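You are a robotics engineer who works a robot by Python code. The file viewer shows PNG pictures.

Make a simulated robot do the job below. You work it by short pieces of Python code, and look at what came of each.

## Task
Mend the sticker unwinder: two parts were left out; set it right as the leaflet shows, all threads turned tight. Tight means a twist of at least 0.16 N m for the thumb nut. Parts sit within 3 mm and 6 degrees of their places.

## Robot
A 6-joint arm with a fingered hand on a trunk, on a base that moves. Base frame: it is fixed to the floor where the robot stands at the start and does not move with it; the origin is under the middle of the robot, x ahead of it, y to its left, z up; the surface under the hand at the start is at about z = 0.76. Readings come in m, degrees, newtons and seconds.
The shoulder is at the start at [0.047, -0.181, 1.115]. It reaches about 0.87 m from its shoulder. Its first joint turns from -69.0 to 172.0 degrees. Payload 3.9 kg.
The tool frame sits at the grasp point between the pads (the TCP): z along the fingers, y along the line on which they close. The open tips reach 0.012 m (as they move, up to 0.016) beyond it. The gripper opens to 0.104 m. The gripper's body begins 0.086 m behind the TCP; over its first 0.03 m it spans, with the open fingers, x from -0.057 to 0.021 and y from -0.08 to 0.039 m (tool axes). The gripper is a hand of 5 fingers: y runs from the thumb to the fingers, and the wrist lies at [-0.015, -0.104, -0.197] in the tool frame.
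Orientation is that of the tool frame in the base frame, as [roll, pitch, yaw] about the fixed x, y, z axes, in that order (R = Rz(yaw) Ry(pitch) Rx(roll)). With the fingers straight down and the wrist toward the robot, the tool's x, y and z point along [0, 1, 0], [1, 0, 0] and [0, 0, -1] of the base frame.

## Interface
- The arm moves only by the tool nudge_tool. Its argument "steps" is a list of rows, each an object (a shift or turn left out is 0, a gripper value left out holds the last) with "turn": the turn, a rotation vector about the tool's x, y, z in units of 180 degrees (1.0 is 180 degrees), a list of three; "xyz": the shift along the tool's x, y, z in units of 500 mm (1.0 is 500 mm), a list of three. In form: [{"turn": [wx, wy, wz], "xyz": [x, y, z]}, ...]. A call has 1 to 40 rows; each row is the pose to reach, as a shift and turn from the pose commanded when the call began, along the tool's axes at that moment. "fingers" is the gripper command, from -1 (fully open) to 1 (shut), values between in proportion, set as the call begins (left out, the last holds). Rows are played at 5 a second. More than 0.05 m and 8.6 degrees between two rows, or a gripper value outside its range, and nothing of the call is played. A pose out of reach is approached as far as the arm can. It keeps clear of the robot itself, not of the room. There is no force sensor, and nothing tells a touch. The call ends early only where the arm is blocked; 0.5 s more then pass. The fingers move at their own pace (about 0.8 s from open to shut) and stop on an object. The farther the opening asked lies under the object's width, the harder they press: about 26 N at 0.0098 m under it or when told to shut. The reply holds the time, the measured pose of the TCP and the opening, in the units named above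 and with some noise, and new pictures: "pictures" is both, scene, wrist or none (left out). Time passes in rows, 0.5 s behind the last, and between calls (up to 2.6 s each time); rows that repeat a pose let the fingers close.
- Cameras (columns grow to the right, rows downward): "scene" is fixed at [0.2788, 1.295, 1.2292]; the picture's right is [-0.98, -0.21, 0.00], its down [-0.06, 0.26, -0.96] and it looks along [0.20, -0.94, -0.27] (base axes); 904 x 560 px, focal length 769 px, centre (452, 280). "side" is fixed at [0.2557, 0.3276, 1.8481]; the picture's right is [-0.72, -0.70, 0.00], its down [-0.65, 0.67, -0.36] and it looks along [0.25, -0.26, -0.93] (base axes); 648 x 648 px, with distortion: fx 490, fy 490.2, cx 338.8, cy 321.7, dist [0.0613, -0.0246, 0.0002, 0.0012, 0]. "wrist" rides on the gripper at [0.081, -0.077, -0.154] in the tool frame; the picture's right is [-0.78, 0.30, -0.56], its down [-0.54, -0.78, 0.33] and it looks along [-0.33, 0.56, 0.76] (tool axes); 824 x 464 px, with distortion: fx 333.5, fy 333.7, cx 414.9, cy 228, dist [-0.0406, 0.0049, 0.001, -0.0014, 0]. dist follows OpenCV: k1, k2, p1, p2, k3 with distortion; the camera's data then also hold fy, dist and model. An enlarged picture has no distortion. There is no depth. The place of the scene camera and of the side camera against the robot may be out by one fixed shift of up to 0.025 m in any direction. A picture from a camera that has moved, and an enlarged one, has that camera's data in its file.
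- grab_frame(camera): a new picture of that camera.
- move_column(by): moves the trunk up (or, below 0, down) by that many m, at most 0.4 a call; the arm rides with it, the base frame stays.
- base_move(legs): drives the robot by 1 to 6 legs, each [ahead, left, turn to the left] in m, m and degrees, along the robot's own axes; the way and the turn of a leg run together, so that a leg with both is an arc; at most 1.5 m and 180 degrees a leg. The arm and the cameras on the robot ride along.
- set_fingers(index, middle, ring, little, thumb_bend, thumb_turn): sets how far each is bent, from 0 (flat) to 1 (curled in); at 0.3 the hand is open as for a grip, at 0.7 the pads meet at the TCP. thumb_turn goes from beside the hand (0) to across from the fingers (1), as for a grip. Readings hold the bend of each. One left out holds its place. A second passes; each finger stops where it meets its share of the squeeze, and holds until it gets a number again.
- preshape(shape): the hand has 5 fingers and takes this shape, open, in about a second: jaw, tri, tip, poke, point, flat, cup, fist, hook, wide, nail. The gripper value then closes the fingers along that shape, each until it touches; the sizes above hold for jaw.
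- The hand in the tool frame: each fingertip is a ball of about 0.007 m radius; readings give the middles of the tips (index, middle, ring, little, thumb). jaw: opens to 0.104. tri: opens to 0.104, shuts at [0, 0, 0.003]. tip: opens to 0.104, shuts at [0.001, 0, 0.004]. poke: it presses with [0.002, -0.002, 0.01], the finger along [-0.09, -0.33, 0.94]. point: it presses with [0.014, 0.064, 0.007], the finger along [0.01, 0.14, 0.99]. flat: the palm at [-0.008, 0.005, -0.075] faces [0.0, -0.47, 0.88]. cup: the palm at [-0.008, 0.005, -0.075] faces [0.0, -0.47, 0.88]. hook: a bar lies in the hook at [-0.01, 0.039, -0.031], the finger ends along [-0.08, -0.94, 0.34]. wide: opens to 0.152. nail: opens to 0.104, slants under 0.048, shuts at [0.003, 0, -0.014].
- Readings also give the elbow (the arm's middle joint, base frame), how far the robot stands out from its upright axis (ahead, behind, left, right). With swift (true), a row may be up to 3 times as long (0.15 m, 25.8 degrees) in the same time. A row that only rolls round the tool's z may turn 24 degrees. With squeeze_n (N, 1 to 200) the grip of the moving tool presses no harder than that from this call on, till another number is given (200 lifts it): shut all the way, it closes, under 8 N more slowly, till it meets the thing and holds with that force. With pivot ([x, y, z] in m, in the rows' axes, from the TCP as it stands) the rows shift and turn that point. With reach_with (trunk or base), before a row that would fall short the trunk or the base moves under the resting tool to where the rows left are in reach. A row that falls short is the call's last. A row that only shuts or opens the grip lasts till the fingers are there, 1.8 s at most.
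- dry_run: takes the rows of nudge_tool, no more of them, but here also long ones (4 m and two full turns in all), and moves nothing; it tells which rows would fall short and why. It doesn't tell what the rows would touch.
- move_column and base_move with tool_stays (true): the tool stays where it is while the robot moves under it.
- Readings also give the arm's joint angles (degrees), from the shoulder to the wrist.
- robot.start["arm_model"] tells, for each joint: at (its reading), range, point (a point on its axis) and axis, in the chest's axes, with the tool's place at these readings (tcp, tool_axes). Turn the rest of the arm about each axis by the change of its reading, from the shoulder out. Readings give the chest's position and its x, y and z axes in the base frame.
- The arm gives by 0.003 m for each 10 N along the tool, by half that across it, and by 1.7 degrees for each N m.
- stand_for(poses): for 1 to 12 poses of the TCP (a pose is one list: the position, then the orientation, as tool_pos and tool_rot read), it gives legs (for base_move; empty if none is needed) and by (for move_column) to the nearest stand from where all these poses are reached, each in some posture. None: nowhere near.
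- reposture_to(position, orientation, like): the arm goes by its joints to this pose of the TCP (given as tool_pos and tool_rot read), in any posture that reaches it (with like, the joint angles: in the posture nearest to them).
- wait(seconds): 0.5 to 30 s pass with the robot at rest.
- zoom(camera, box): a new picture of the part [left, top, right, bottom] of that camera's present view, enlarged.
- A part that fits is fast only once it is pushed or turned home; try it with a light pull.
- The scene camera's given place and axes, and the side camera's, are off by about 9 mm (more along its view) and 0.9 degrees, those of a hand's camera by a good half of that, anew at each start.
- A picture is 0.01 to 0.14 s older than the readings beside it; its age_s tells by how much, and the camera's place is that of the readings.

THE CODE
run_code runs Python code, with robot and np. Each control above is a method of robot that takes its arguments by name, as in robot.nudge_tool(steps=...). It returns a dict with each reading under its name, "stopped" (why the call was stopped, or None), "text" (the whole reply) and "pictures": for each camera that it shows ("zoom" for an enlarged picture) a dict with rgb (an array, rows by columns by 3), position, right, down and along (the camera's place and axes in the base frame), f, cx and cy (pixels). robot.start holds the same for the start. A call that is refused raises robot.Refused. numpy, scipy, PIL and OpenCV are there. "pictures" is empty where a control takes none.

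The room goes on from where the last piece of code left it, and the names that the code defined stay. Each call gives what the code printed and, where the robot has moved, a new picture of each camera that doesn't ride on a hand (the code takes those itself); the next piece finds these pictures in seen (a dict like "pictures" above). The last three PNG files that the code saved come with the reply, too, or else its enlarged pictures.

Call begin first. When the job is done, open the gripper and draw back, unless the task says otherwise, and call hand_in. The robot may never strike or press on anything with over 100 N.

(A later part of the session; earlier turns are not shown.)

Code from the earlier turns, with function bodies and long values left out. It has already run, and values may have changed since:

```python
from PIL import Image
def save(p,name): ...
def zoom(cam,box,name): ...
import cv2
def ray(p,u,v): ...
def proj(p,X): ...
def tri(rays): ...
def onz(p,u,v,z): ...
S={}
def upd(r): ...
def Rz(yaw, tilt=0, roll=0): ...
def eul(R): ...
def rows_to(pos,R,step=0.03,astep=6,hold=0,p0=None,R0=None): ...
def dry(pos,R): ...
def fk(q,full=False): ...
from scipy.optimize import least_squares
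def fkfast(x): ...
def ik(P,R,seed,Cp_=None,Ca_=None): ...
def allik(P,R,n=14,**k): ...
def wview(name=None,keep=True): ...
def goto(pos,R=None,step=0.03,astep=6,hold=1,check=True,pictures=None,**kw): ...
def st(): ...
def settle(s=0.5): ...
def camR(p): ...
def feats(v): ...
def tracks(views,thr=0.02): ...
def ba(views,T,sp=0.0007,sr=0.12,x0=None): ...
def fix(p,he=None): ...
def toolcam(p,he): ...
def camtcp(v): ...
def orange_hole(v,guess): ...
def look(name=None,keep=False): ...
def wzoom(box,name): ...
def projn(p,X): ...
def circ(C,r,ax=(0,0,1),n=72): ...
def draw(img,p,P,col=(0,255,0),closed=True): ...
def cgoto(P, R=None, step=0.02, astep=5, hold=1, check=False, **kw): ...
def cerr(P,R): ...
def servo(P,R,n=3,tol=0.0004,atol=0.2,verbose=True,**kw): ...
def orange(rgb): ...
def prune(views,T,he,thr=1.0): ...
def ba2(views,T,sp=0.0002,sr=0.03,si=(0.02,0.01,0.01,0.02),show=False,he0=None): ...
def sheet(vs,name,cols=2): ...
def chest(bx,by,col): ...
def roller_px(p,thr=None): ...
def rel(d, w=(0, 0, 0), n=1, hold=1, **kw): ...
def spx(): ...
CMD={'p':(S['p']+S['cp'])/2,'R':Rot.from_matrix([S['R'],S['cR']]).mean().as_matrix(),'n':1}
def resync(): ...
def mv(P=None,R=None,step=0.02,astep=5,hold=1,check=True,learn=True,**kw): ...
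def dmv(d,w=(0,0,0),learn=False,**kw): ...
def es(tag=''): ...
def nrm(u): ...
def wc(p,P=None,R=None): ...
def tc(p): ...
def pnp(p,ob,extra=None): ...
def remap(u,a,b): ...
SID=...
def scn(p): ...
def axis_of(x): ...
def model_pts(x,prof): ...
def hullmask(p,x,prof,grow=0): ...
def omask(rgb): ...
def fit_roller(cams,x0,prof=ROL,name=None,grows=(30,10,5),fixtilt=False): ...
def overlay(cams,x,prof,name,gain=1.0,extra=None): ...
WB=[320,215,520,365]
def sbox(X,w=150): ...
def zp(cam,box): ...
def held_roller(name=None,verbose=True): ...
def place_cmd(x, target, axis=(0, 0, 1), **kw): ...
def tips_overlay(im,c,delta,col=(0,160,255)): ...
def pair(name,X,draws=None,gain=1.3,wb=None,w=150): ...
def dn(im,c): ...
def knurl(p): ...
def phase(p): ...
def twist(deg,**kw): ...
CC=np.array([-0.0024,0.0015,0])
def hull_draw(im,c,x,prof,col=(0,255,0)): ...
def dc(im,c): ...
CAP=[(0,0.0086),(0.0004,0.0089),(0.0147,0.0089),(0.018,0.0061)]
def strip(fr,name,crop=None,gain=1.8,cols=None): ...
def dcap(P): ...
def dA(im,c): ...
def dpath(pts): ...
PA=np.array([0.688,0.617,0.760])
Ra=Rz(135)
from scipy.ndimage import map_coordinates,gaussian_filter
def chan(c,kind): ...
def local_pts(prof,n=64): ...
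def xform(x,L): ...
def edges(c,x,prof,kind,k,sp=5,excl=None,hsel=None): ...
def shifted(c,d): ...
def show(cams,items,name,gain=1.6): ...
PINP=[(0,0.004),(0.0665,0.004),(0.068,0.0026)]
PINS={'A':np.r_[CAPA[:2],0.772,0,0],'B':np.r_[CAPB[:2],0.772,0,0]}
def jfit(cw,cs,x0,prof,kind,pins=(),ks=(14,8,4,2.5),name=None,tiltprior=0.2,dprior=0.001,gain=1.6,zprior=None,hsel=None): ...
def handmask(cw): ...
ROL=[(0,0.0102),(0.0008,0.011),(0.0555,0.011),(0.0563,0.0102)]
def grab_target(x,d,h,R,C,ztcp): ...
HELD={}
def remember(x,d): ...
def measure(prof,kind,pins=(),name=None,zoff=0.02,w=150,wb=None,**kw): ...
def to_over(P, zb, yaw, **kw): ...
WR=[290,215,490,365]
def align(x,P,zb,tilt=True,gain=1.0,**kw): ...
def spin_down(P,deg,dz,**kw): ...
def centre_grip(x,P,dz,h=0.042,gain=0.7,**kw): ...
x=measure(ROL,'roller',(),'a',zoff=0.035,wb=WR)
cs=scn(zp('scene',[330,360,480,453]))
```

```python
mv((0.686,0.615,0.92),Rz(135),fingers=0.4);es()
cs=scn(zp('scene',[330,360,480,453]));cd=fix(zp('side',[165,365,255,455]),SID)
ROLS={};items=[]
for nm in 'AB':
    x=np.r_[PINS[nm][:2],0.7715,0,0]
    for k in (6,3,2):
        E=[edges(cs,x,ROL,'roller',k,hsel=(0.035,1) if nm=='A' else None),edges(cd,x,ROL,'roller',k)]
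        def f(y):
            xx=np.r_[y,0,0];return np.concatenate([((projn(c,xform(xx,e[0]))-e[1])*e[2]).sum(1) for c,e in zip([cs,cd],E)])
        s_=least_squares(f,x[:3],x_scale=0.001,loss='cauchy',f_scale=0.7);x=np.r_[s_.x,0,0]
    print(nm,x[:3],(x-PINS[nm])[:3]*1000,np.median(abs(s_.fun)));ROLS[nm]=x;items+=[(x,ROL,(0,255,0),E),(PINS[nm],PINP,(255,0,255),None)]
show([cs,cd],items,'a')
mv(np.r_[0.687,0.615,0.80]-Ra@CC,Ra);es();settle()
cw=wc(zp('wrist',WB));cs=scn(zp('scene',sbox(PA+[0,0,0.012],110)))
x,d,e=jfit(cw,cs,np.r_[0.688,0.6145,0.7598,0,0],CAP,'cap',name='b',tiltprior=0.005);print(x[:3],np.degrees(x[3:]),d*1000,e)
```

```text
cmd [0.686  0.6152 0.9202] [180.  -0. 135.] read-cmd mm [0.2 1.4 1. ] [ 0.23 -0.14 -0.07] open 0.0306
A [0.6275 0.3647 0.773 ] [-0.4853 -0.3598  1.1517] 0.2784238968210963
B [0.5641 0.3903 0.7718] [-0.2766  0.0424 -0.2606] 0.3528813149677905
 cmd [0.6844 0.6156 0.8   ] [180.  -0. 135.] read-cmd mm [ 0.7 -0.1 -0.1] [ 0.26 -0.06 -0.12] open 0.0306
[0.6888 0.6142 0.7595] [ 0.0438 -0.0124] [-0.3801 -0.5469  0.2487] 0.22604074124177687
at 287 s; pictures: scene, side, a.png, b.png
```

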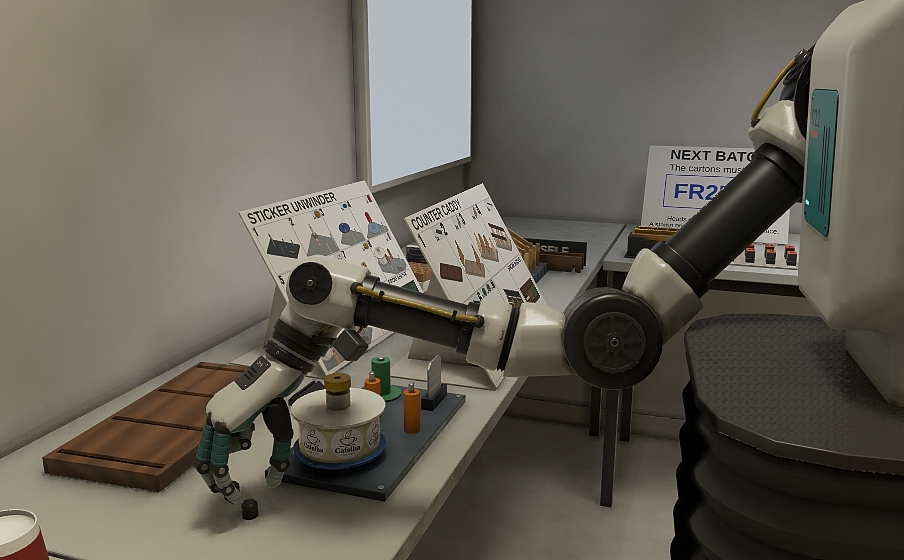

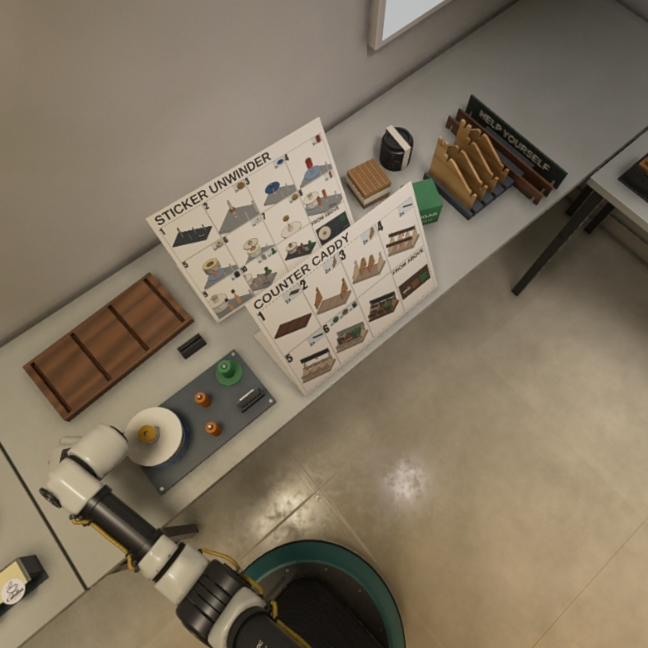

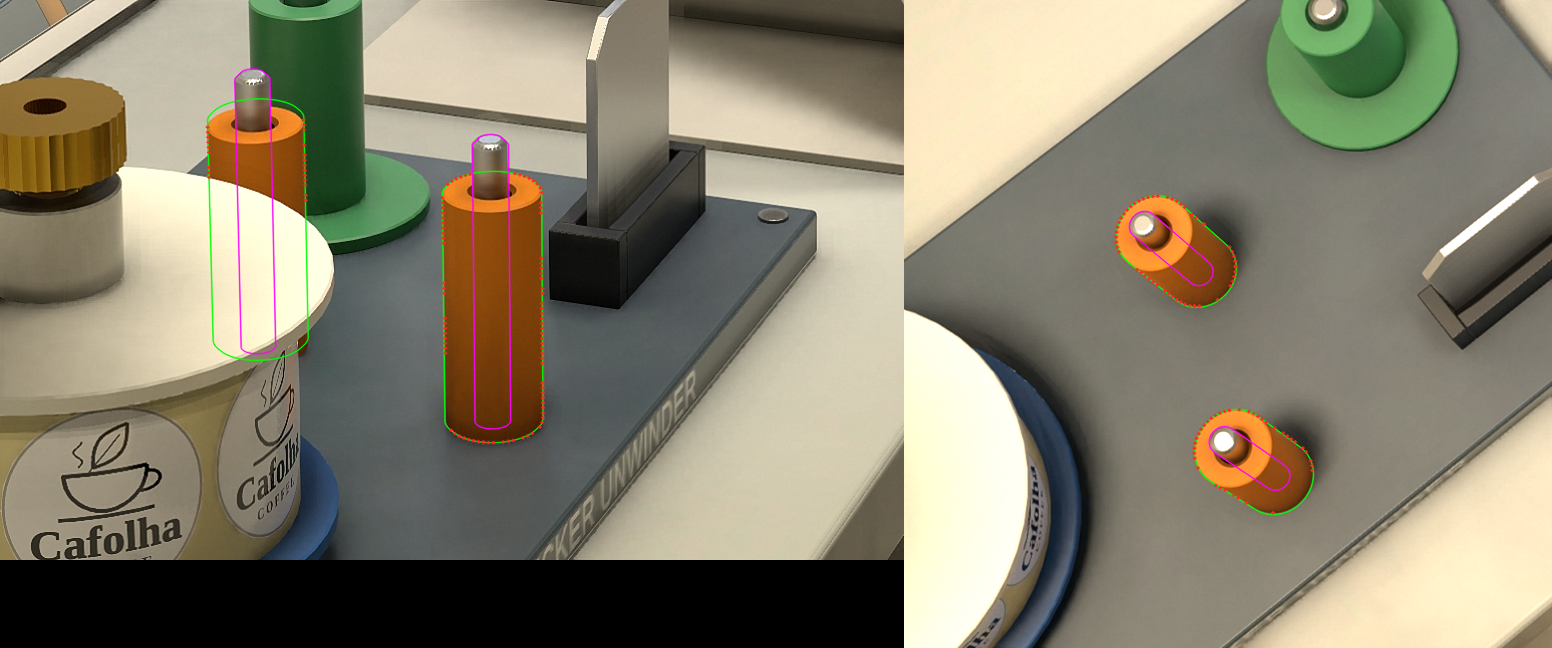

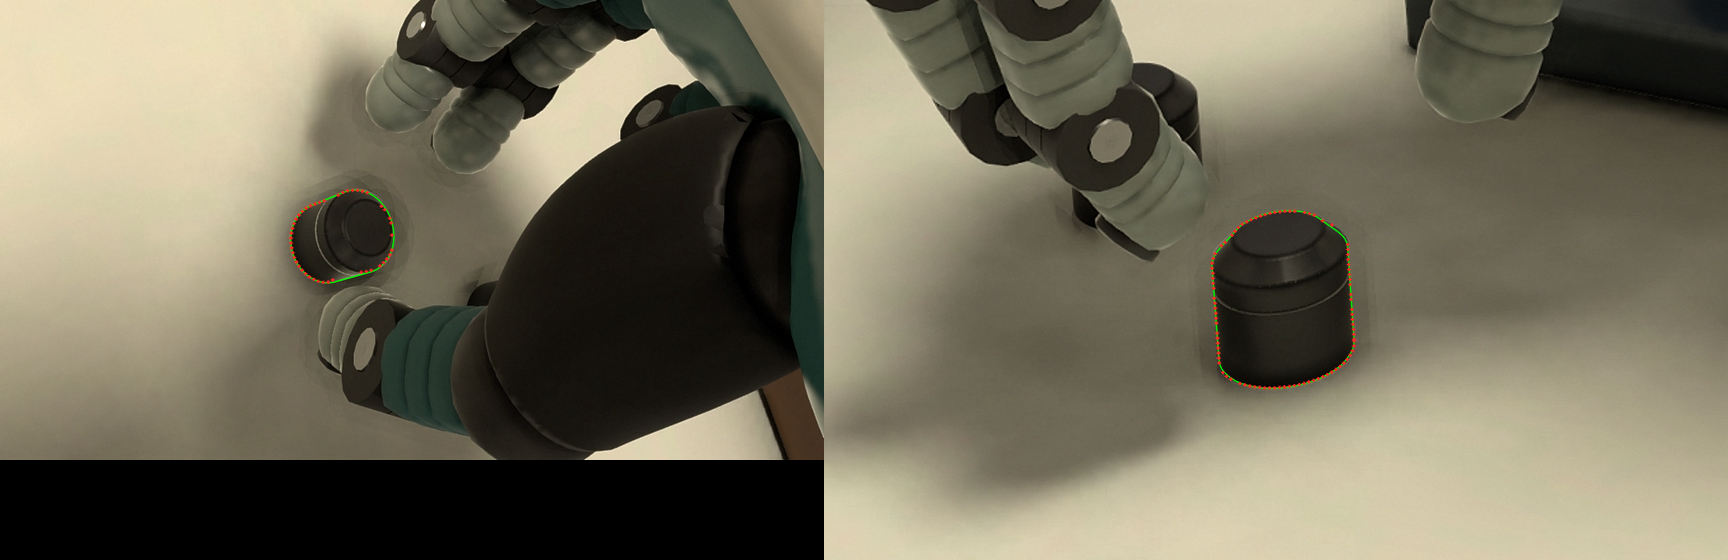

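```python
cs_=scn(zp('scene',[330,360,480,453]));cd=fix(zp('side',[165,365,255,455]),SID)
for nm in 'AB':
    xr=np.r_[ROLS[nm][:2],0.7715,0,0]
    for k in (4,2):
        E=[edges(cs_,xr,ROL,'roller',k,hsel=(0.035,1) if nm=='A' else None),edges(cd,xr,ROL,'roller',k)]
        f=lambda y: np.concatenate([((projn(c,xform(np.r_[y,0.7715,0,0],e[0]))-e[1])*e[2]).sum(1) for c,e in zip([cs_,cd],E)])
        xr=np.r_[least_squares(f,xr[:2],x_scale=0.001,loss='cauchy',f_scale=0.7).x,0.7715,0,0]
    ROLS[nm]=xr;print(nm,(xr-PINS[nm])[:3]*1000)
CG=np.array([-0.0028,0.0008,0])
mv(grab_target(x,d,0.01,Ra,CG,0.7755),Ra,step=0.008);es();settle()
cw=wc(zp('wrist',WB));cs=scn(zp('scene',sbox(PA+[0,0,0.012],110)))
x,d,e=jfit(cw,cs,x,CAP,'cap',name='a',tiltprior=0.005,ks=(8,4,2.5));print('in tool',CMD['R'].T@(x[:3]+axis_of(x)*0.01-d-CMD['p'])*1000,d*1000)
mv(hold=9,fingers=1,squeeze_n=8);settle();es()
remember(x,d);x=measure(CAP,'cap',(),'b',zoff=0.01,w=110,ks=(8,4,2.5),tiltprior=0.06)
mv(CMD['p']+[0,0,0.03],step=0.008);settle();x=measure(CAP,'cap',(),'c',zoff=0.01,w=110,ks=(8,4,2.5),tiltprior=0.06)
```

```text
A [-0.4492 -0.4938 -0.3488]
B [-0.2086 -0.2679 -0.5638]
 cmd [0.6867 0.616  0.7754] [180.  -0. 135.] read-cmd mm [ 0.6 -0.8 -0.5] [ 0.26  0.03 -0.21] open 0.0306
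in tool [-3.499   0.8853  5.8815] [-0.8278 -0.4004 -0.3763]
 cmd [0.6867 0.616  0.7754] [180.  -0. 135.] read-cmd mm [ 0.4 -0.5 -0.1] [ 0.22 -0.06 -0.12] open 0.0098
bottom [0.6894 0.6146 0.7606] tilt [-0.2  0.5] | d [-0.3  0.3 -0.5] | in hand [-3.3  0.9 14.4] [0.5 0.2] res 0.60
bottom [0.6897 0.6141 0.7899] tilt [ 4.7 -5. ] | d [-0.1 -0.1 -0.1] | in hand [-3.4  0.8 15.4] [-6.8 -0.2] res 0.18
at 294 s; pictures: scene, side, a.png, b.png, c.png
```

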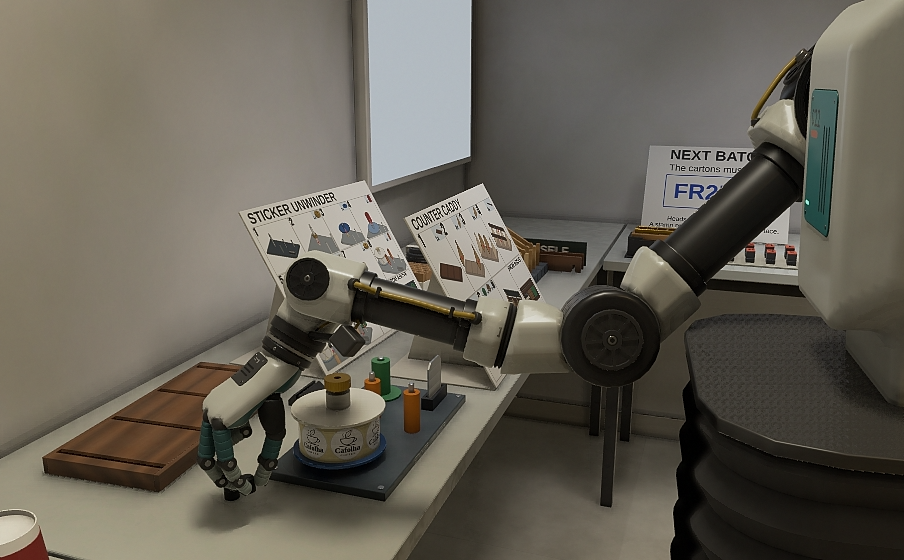

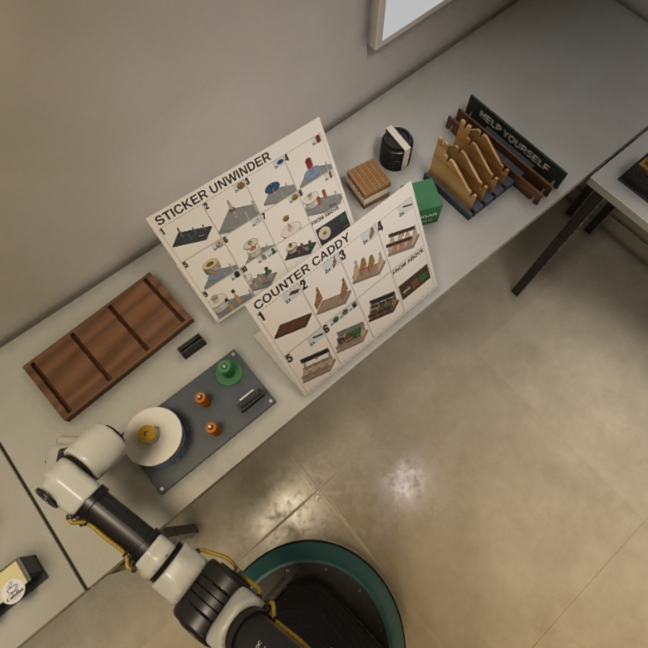

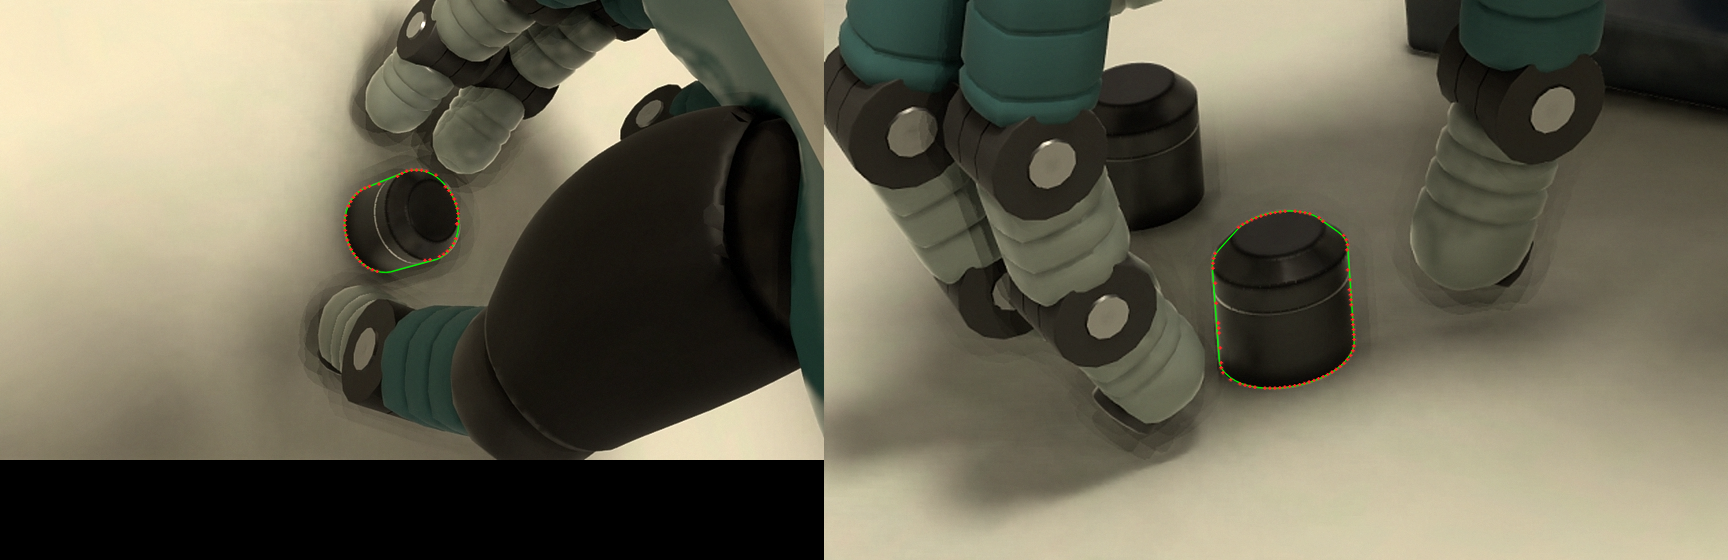

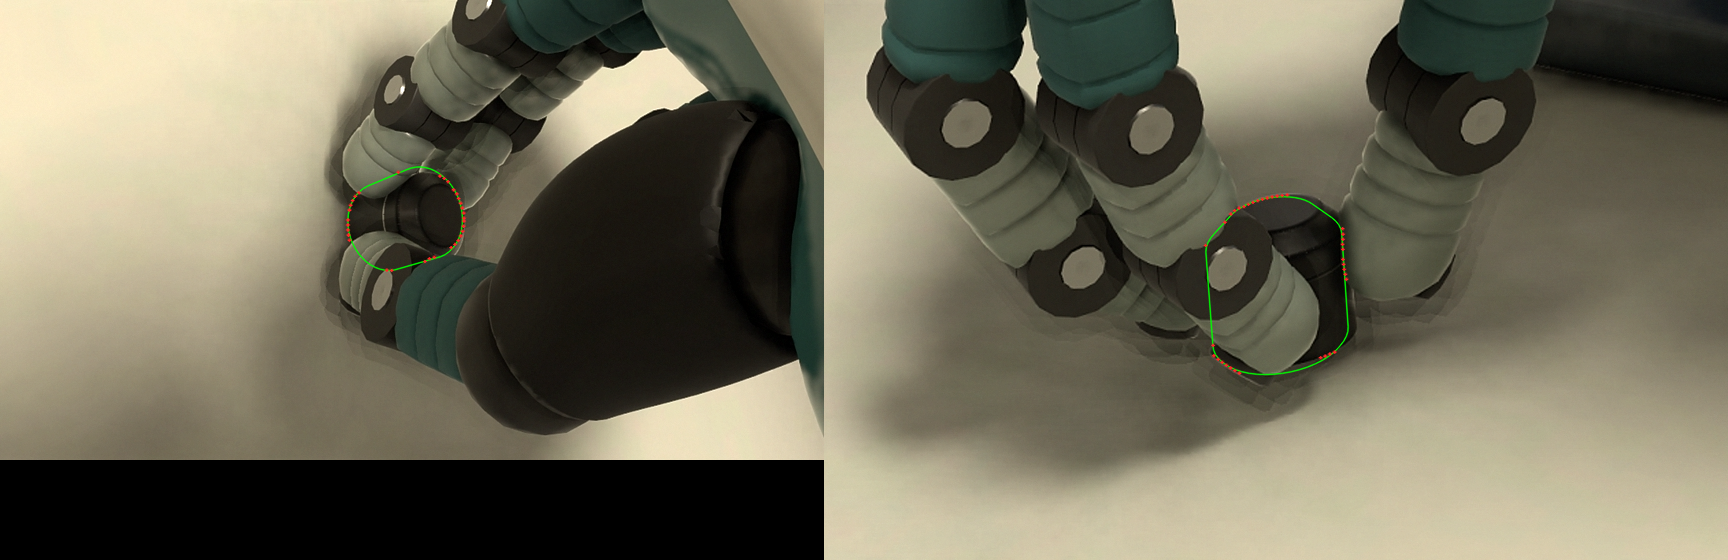

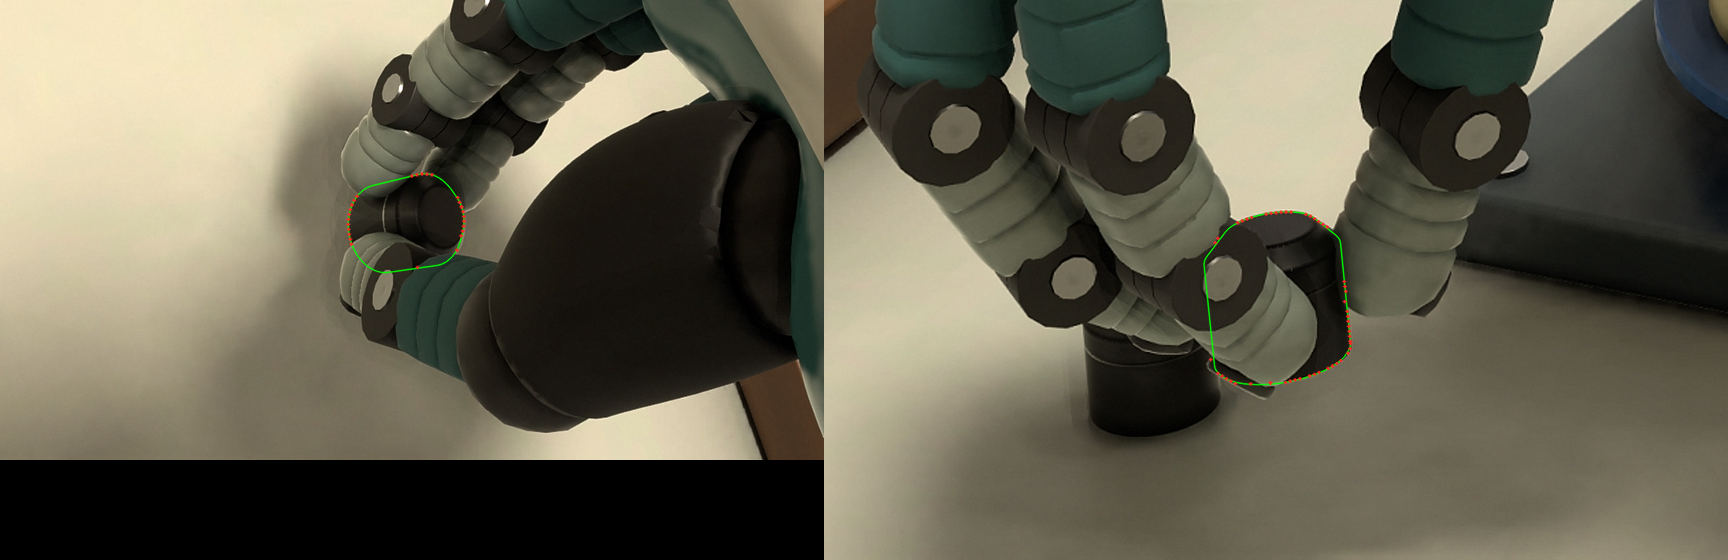

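```python
HELD['a']=np.array([0,0,-1.]);HELD['b']=np.array([-0.0035,0.0008,0.0152])
mv(np.r_[CMD['p'][:2],0.92]);es()
mv((0.65,0.44,0.92),Rz(115));
to_over(PINS['A'],0.895,100);to_over(PINS['A'],0.862,100,step=0.012);es();settle()
WZ=[380,255,460,315]
cw=wc(zp('wrist',WZ));cs=scn(zp('scene',sbox(np.r_[PINS['A'][:2],0.858],100)))
strip([cw],'a',gain=2.5);strip([cs],'b',gain=2.5)
cw2=wc(zp('wrist',WR));strip([cw2],'c',gain=1.8)
```

```text
cmd [0.687  0.6161 0.92  ] [179.9  -0.1 134.9] read-cmd mm [1.2 0.  0.1] [ 0.13  0.02 -0.1 ] open 0.0085
 cmd [0.6264 0.3685 0.8772] [-180.    0.  100.] read-cmd mm [-0.9  0.8  0.3] [-0.2   0.11  0.13] open 0.0084
at 301 s; pictures: scene, side, a.png, b.png, c.png
```

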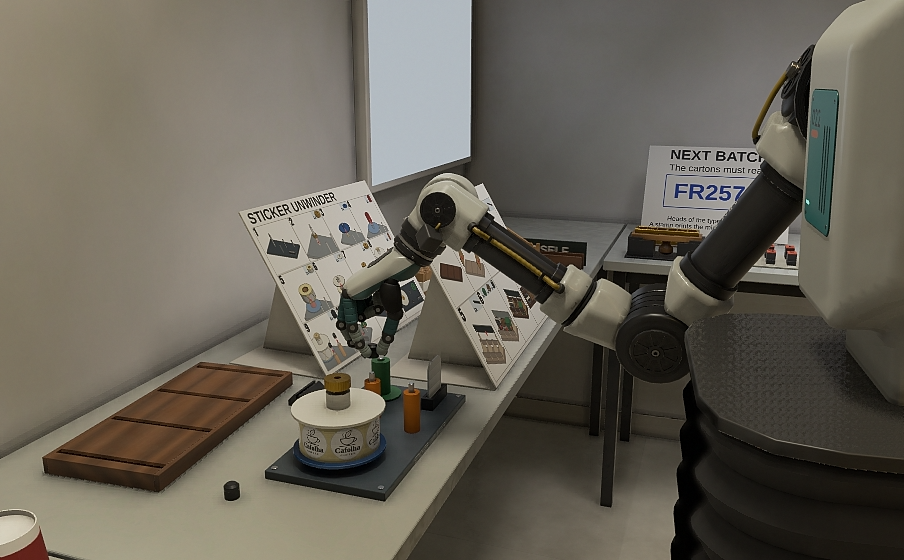

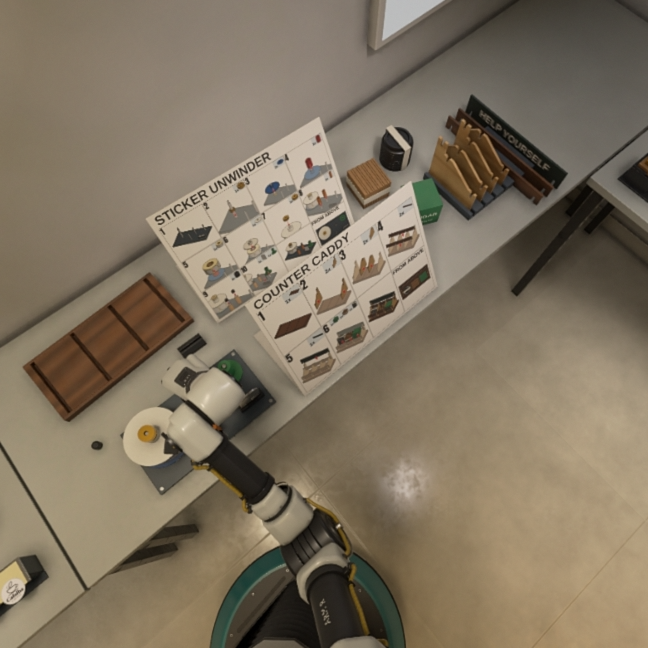

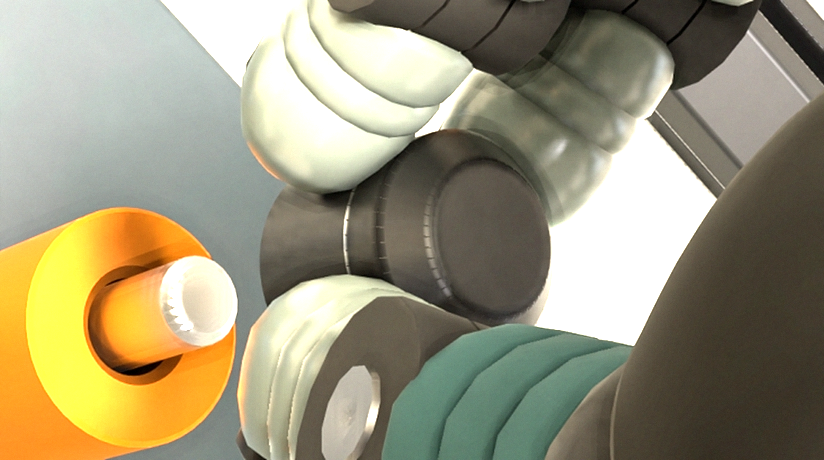

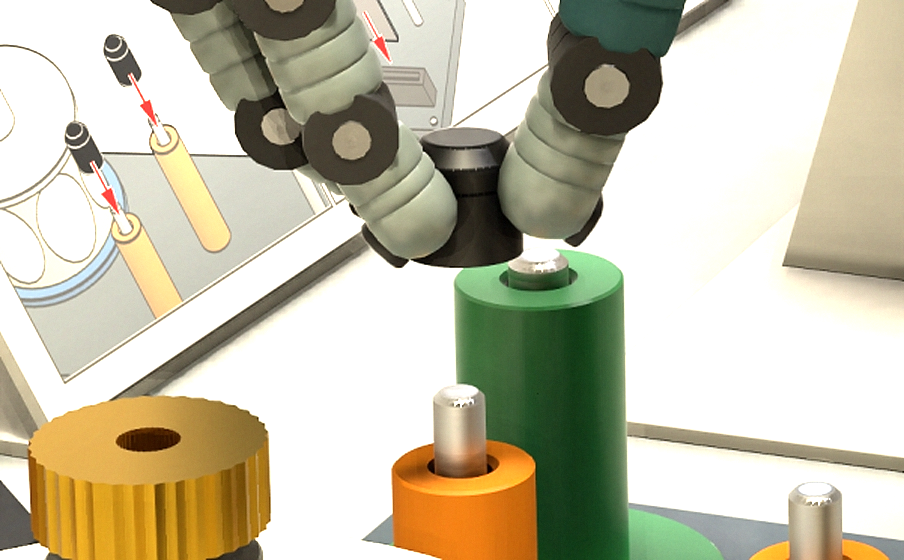

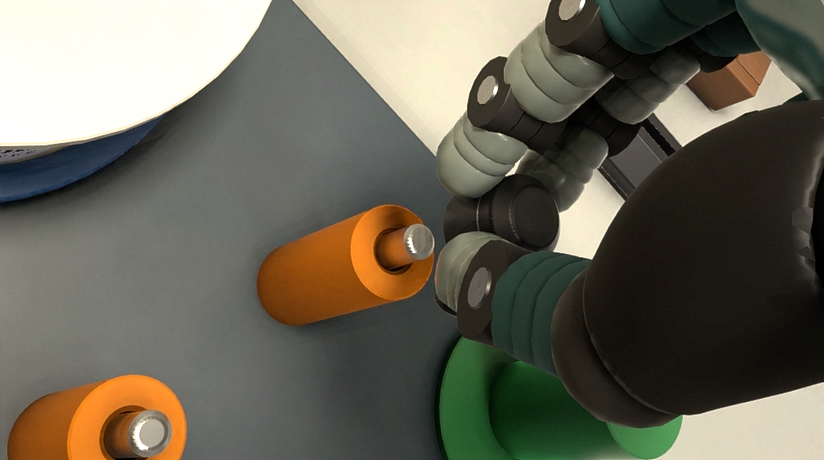

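```python
def edges2(c,x,prof,kind,k,sp=4,**kw):
    Ls,U,N=edges(c,x,prof,kind,k,sp=sp,**kw)
    if len(U)==0: return Ls,U,N
    ch=chan(c,kind);ch=ch.mean(2) if ch.ndim==3 else ch
    if 'g_'+kind not in c:
        g=gaussian_filter(ch,1.5);c['g_'+kind]=np.gradient(g)
    gy,gx=[map_coordinates(a,[U[:,1],U[:,0]],order=1) for a in c['g_'+kind]]
    cs_=np.abs(gx*N[:,0]+gy*N[:,1])/(np.hypot(gx,gy)+1e-9);ok=cs_>np.cos(np.radians(14))
    return Ls[ok],U[ok],N[ok]
def capchan(c):
    f=cv2.GaussianBlur(c['rgb'].astype(np.float32),(0,0),1.0)
    c['ch_cap']=-np.log(np.clip(f.max(2),25,110)+12)
def capfit(nm,name=None,ks=(12,7,4,2.5),tiltprior=0.05,w=100,x0=None,shots=None):
    b=CMD['p']+CMD['R']@HELD['b'];a=CMD['R']@HELD['a']
    if shots is None:
        cz=wc(zp('wrist',WZ));cw=wc(zp('wrist',WR));cs=scn(zp('scene',sbox(np.r_[PINS[nm][:2],b[2]-0.002],w)))
        capchan(cz);capchan(cs)
    else: cz,cw,cs=shots
    S['shots']=(cz,cw,cs)
    d=HELD['d'].copy();hm=handmask(cw)
    x=np.r_[b+d,a[:2]/a[2]] if x0 is None else np.array(x0);x00=x.copy()
    for k in ks:
        czz,cww=shifted(cz,d),shifted(cw,d)
        for q_,s__ in ((czz,cz),(cww,cw)): pass
        E=[edges2(czz,x,CAP,'cap',k*1.6),edges2(cs,x,CAP,'cap',k)]
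        ex=hullmask(cww,x,CAP,6)|hm
        ER=edges2(cww,ROLS[nm],ROL,'roller',min(k,8),excl=ex|hullmask(cww,PINS[nm],[(0.056,0.004),(0.068,0.004)],4))
        EP=edges2(czz,PINS[nm],PINP,'pin',min(k,6)*1.5,excl=hullmask(czz,x,CAP,10)|handmask(cz),hsel=(0.058,1))
        def f(y):
            czz,cww=shifted(cz,y[5:]),shifted(cw,y[5:])
            r=lambda c,xx,e,w_:((projn(c,xform(xx,e[0]))-e[1])*e[2]).sum(1)*w_ if len(e[0]) else np.zeros(0)
            return np.concatenate([r(czz,y[:5],E[0],0.6),r(cs,y[:5],E[1],1),r(cww,ROLS[nm],ER,0.6),r(czz,PINS[nm],EP,0.6)])
        def g(y):
            r=f(y);sc=max(0.6,k/5);r=np.sign(r)*sc*np.sqrt(np.log1p((r/sc)**2))*0.6
            return np.r_[r,(y[3:5]-x00[3:5])/tiltprior,y[5:8]/0.001]
        s_=least_squares(g,np.r_[x,d],x_scale=[.001]*3+[.02]*2+[.001]*3);x=s_.x[:5];d=s_.x[5:]
    remember(x,d)
    if name:
        ims=[]
        for c,e,gn in ((shifted(cz,d),E[0],2.2),(cs,E[1],2.2)):
            im=np.clip(c['rgb']*gn,0,255).astype(np.uint8)
            hull_draw(im,c,x,CAP);a=axis_of(x)
            for h,r_ in ((0.018,0.0061),(0.0113,0.0089)): 
                for u in projn(c,circ(x[:3]+a*h,r_,a,40)): cv2.circle(im,(int(u[0]*16),int(u[1]*16)),14,(0,200,255),-1,cv2.LINE_AA,4)
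            hull_draw(im,c,PINS[nm],[(0.0555,0.004)]+PINP[1:],(255,0,255));hull_draw(im,c,ROLS[nm],ROL,(0,80,255))
            for u in e[1]: cv2.circle(im,(int(u[0]*16),int(u[1]*16)),20,(255,40,40),-1,cv2.LINE_AA,4)
            ims.append(im)
        hh=max(i.shape[0] for i in ims)
        Image.fromarray(np.hstack([np.pad(i,((0,hh-i.shape[0]),(0,0),(0,0))) for i in ims])).save(name+'.png')
    a=axis_of(x);hit=x[:3]+a*(0.840-x[2])/a[2] if x[2]<0.84 else x[:3]
    print('bottom',x[:3].round(4),'tilt',np.degrees(x[3:]).round(1),'d',(d*1000).round(1),'hand',(HELD['b']*1000).round(1),np.degrees(HELD['a'][:2]).round(1),'n',[len(e[0]) for e in (*E,ER,EP)],'res %.2f'%np.median(abs(f(s_.x))),'|| off',((hit-PINS[nm][:3])[:2]*1000).round(2),'gap %.1f'%((x[2]-0.84)*1000))
    return x
HELD['d']=np.array([-0.0008,0.0005,0.0005])
x=capfit('A','a');x=capfit('A','a',ks=(5,3,2.5))
```

```text
bottom [0.6264 0.3642 0.8619] tilt [ 1.9 -5.5] d [-1.3 -0.5 -0.4] hand [-4.   0.6 15. ] [-5.7  0.9] n [60, 47, 30, 49] res 0.23 || off [-1.53 -0.85] gap 21.9
bottom [0.6264 0.3643 0.8619] tilt [ 2.  -5.8] d [-1.3 -0.5 -0.4] hand [-3.9  0.6 15. ] [-6.  1.] n [61, 43, 26, 48] res 0.23 || off [-1.52 -0.8 ] gap 21.9
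at 301 s; pictures: a.png
```

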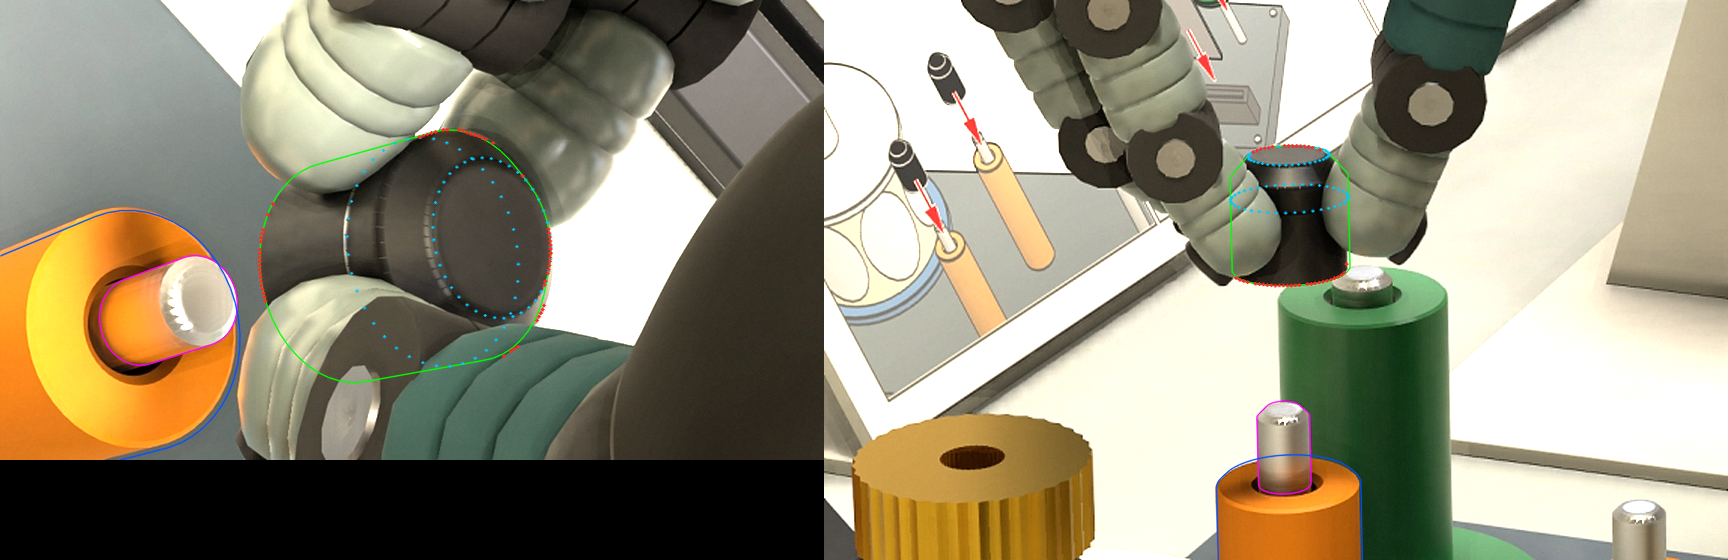

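```python
align(x,PINS['A'],0.858,step=0.004);settle()
spin_down(PINS['A'],6,-0.006,step=0.003);settle();es()
x=capfit('A');x=capfit('A','a',ks=(5,3,2.5))
```

```text
cmd [0.6268 0.3707 0.8669] [179.   6. 106.] read-cmd mm [-1.1 -0.1  1. ] [-0.04  0.12 -0.03] open 0.0084
bottom [0.6282 0.3655 0.8521] tilt [-0.  0.] d [-1.1 -0.  -0.1] hand [-4.1  0.7 15.2] [-6.   0.9] n [82, 44, 49, 21] res 0.27 || off [0.23 0.49] gap 12.1
bottom [0.6281 0.3656 0.8521] tilt [ 0.1 -0.1] d [-1.2  0.1  0. ] hand [-4.1  0.7 15.3] [-6.1  1.1] n [84, 45, 56, 21] res 0.29 || off [0.16 0.53] gap 12.1
at 304 s; pictures: scene, side, a.png
```

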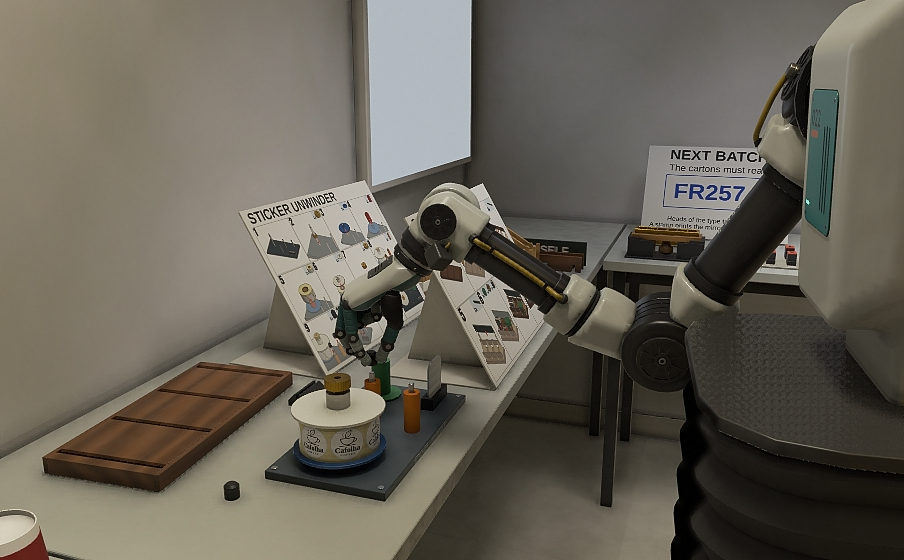

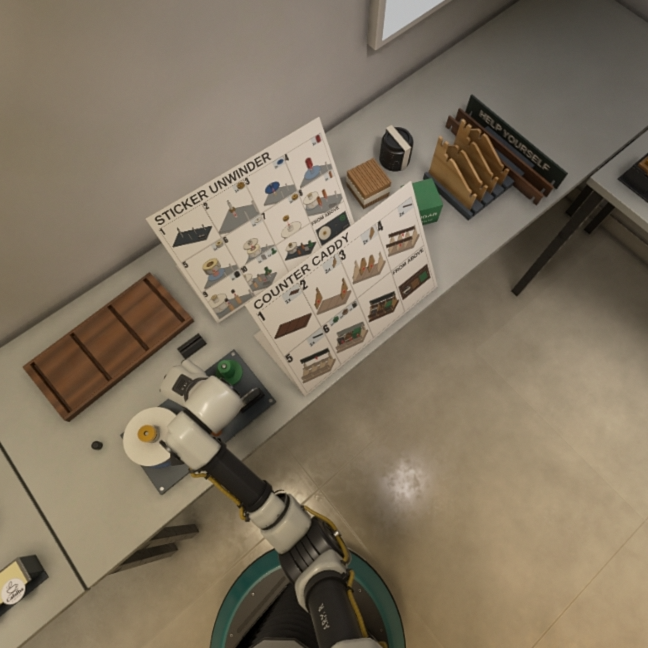

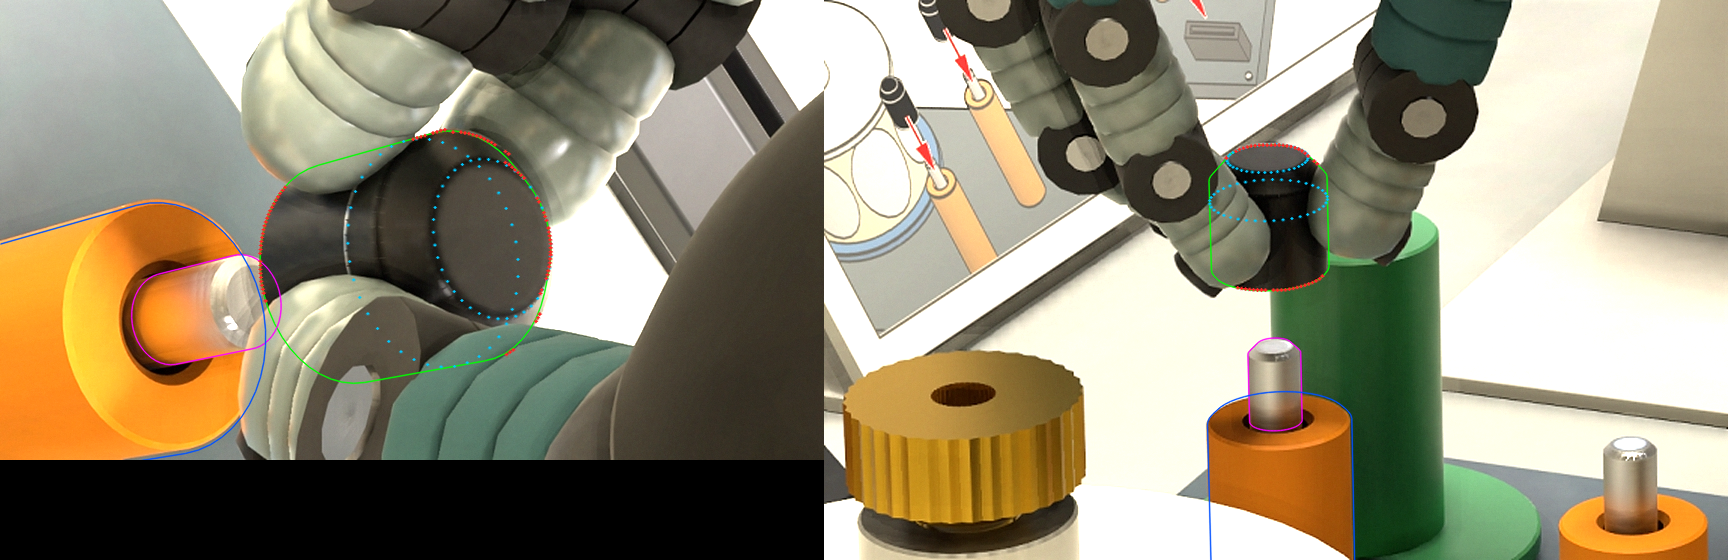

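```python
for nm in 'AB': ROLS[nm][2]=0.7712
align(x,PINS['A'],0.846,step=0.003,gain=0.8,tilt=False);settle()
x=capfit('A',ks=(7,4,2.5))
align(x,PINS['A'],0.842,step=0.002,gain=0.7,tilt=False);settle();es()
x=capfit('A','a',ks=(7,4,2.5))
```

```text
bottom [0.6286 0.3649 0.8451] tilt [ 0.2 -0. ] d [-0.8 -0.  -0.6] hand [-4.3  0.9 15.7] [-6.1  1.1] n [78, 48, 82, 4] res 0.27 || off [ 0.69 -0.18] gap 5.1
 cmd [0.6262 0.3704 0.8577] [179.   6. 106.] read-cmd mm [-0.8 -0.2  0.7] [ 0.07  0.12 -0.07] open 0.0081
bottom [0.6279 0.3644 0.8428] tilt [-0.1  0.1] d [-0.9 -0.8 -0.1] hand [-4.2  0.8 15.4] [-5.9  0.9] n [72, 44, 71, 4] res 0.24 || off [-0.02 -0.69] gap 2.8
at 307 s; pictures: scene, side, a.png
```

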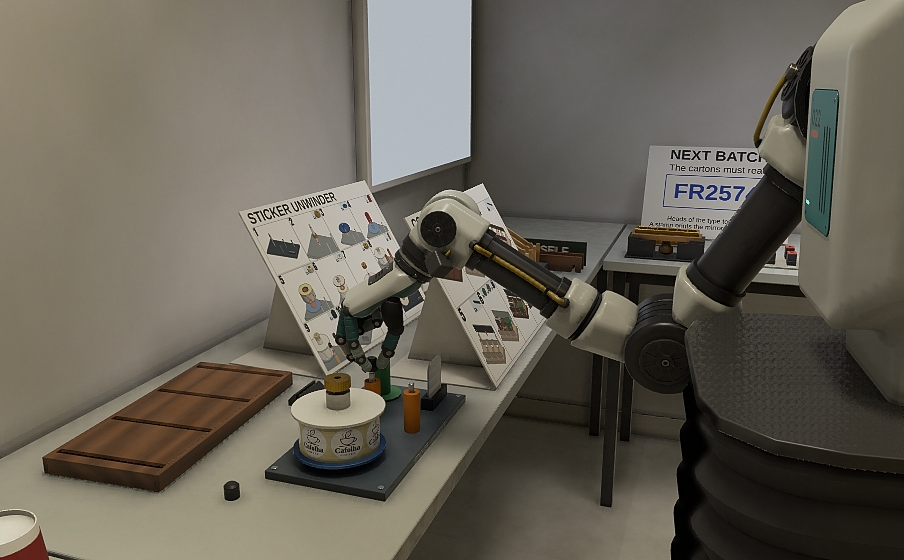

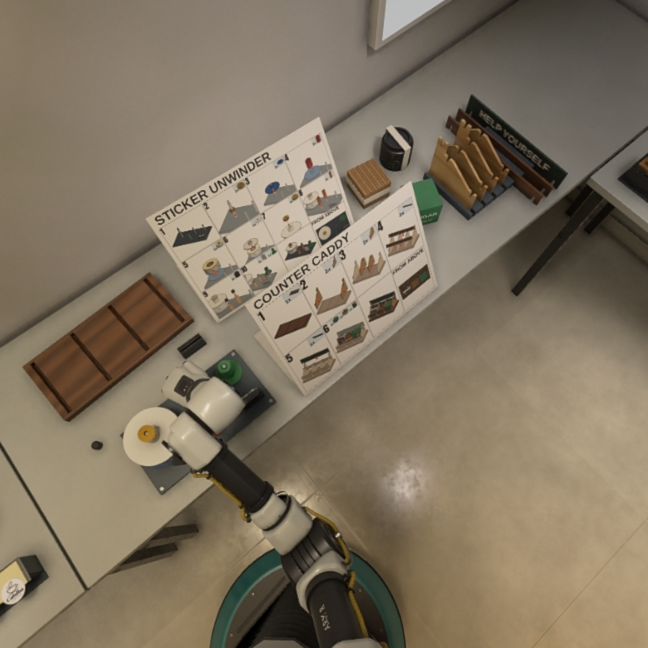

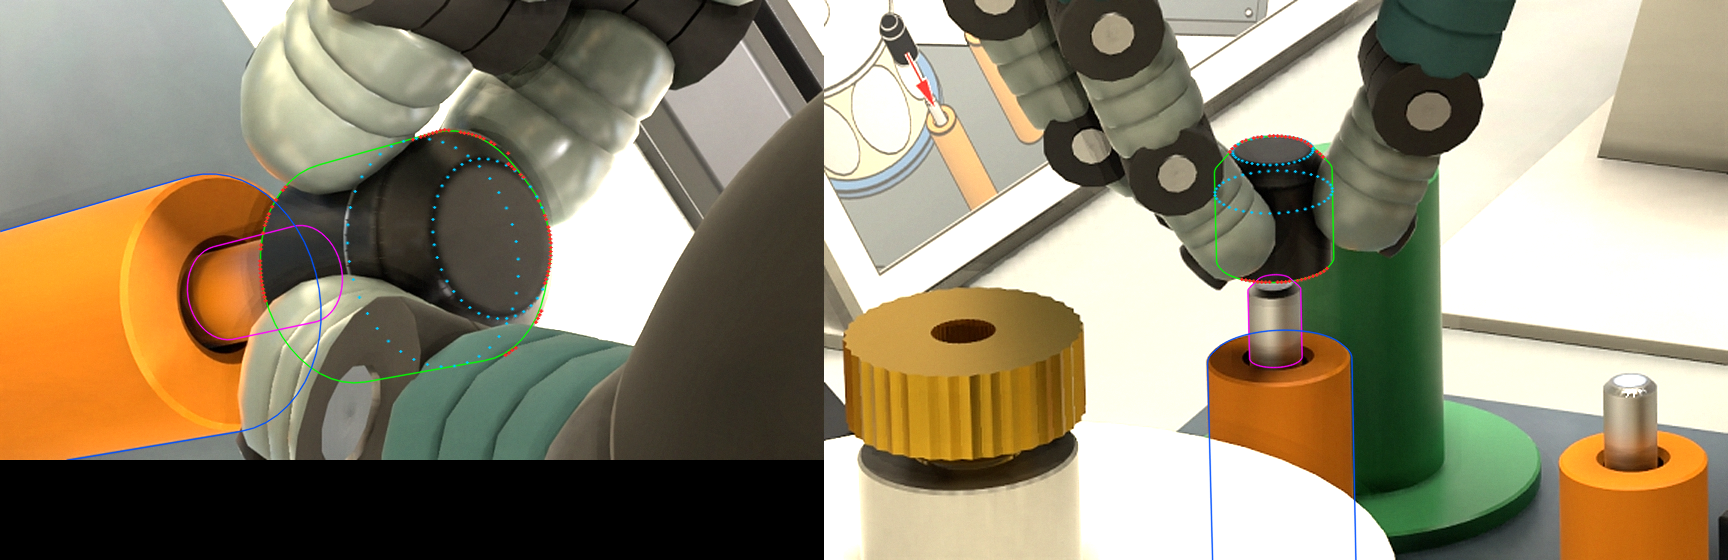

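```python
dmv([0.0001,0.0005,-0.004],step=0.0015);es();x=capfit('A',ks=(7,4,2.5))
dmv([0,0,-0.003],step=0.0015);es();x=capfit('A','a',ks=(7,4,2.5))
```

```text
cmd [0.6263 0.3709 0.8537] [179.   6. 106.] read-cmd mm [ 0.1 -1.   0.9] [ 0.06  0.15 -0.05] open 0.0081
bottom [0.6285 0.3649 0.8392] tilt [-0.7  0.2] d [-0.4 -0.8  0.1] hand [-4.1  0.8 15.2] [-5.6  0.3] n [73, 47, 57, 0] res 0.19 || off [ 0.49 -0.14] gap -0.8
 cmd [0.6263 0.3709 0.8507] [179.   6. 106.] read-cmd mm [-1.1  0.1  0.4] [-0.    0.13 -0.21] open 0.0081
bottom [0.6281 0.3648 0.836 ] tilt [-1.3  1.9] d [-0.8 -0.6 -0.3] hand [-4.5  0.7 15. ] [-3.8  0.2] n [61, 46, 66, 0] res 0.20 || off [ 0.01 -0.16] gap -4.0
at 309 s; pictures: scene, side, a.png
```

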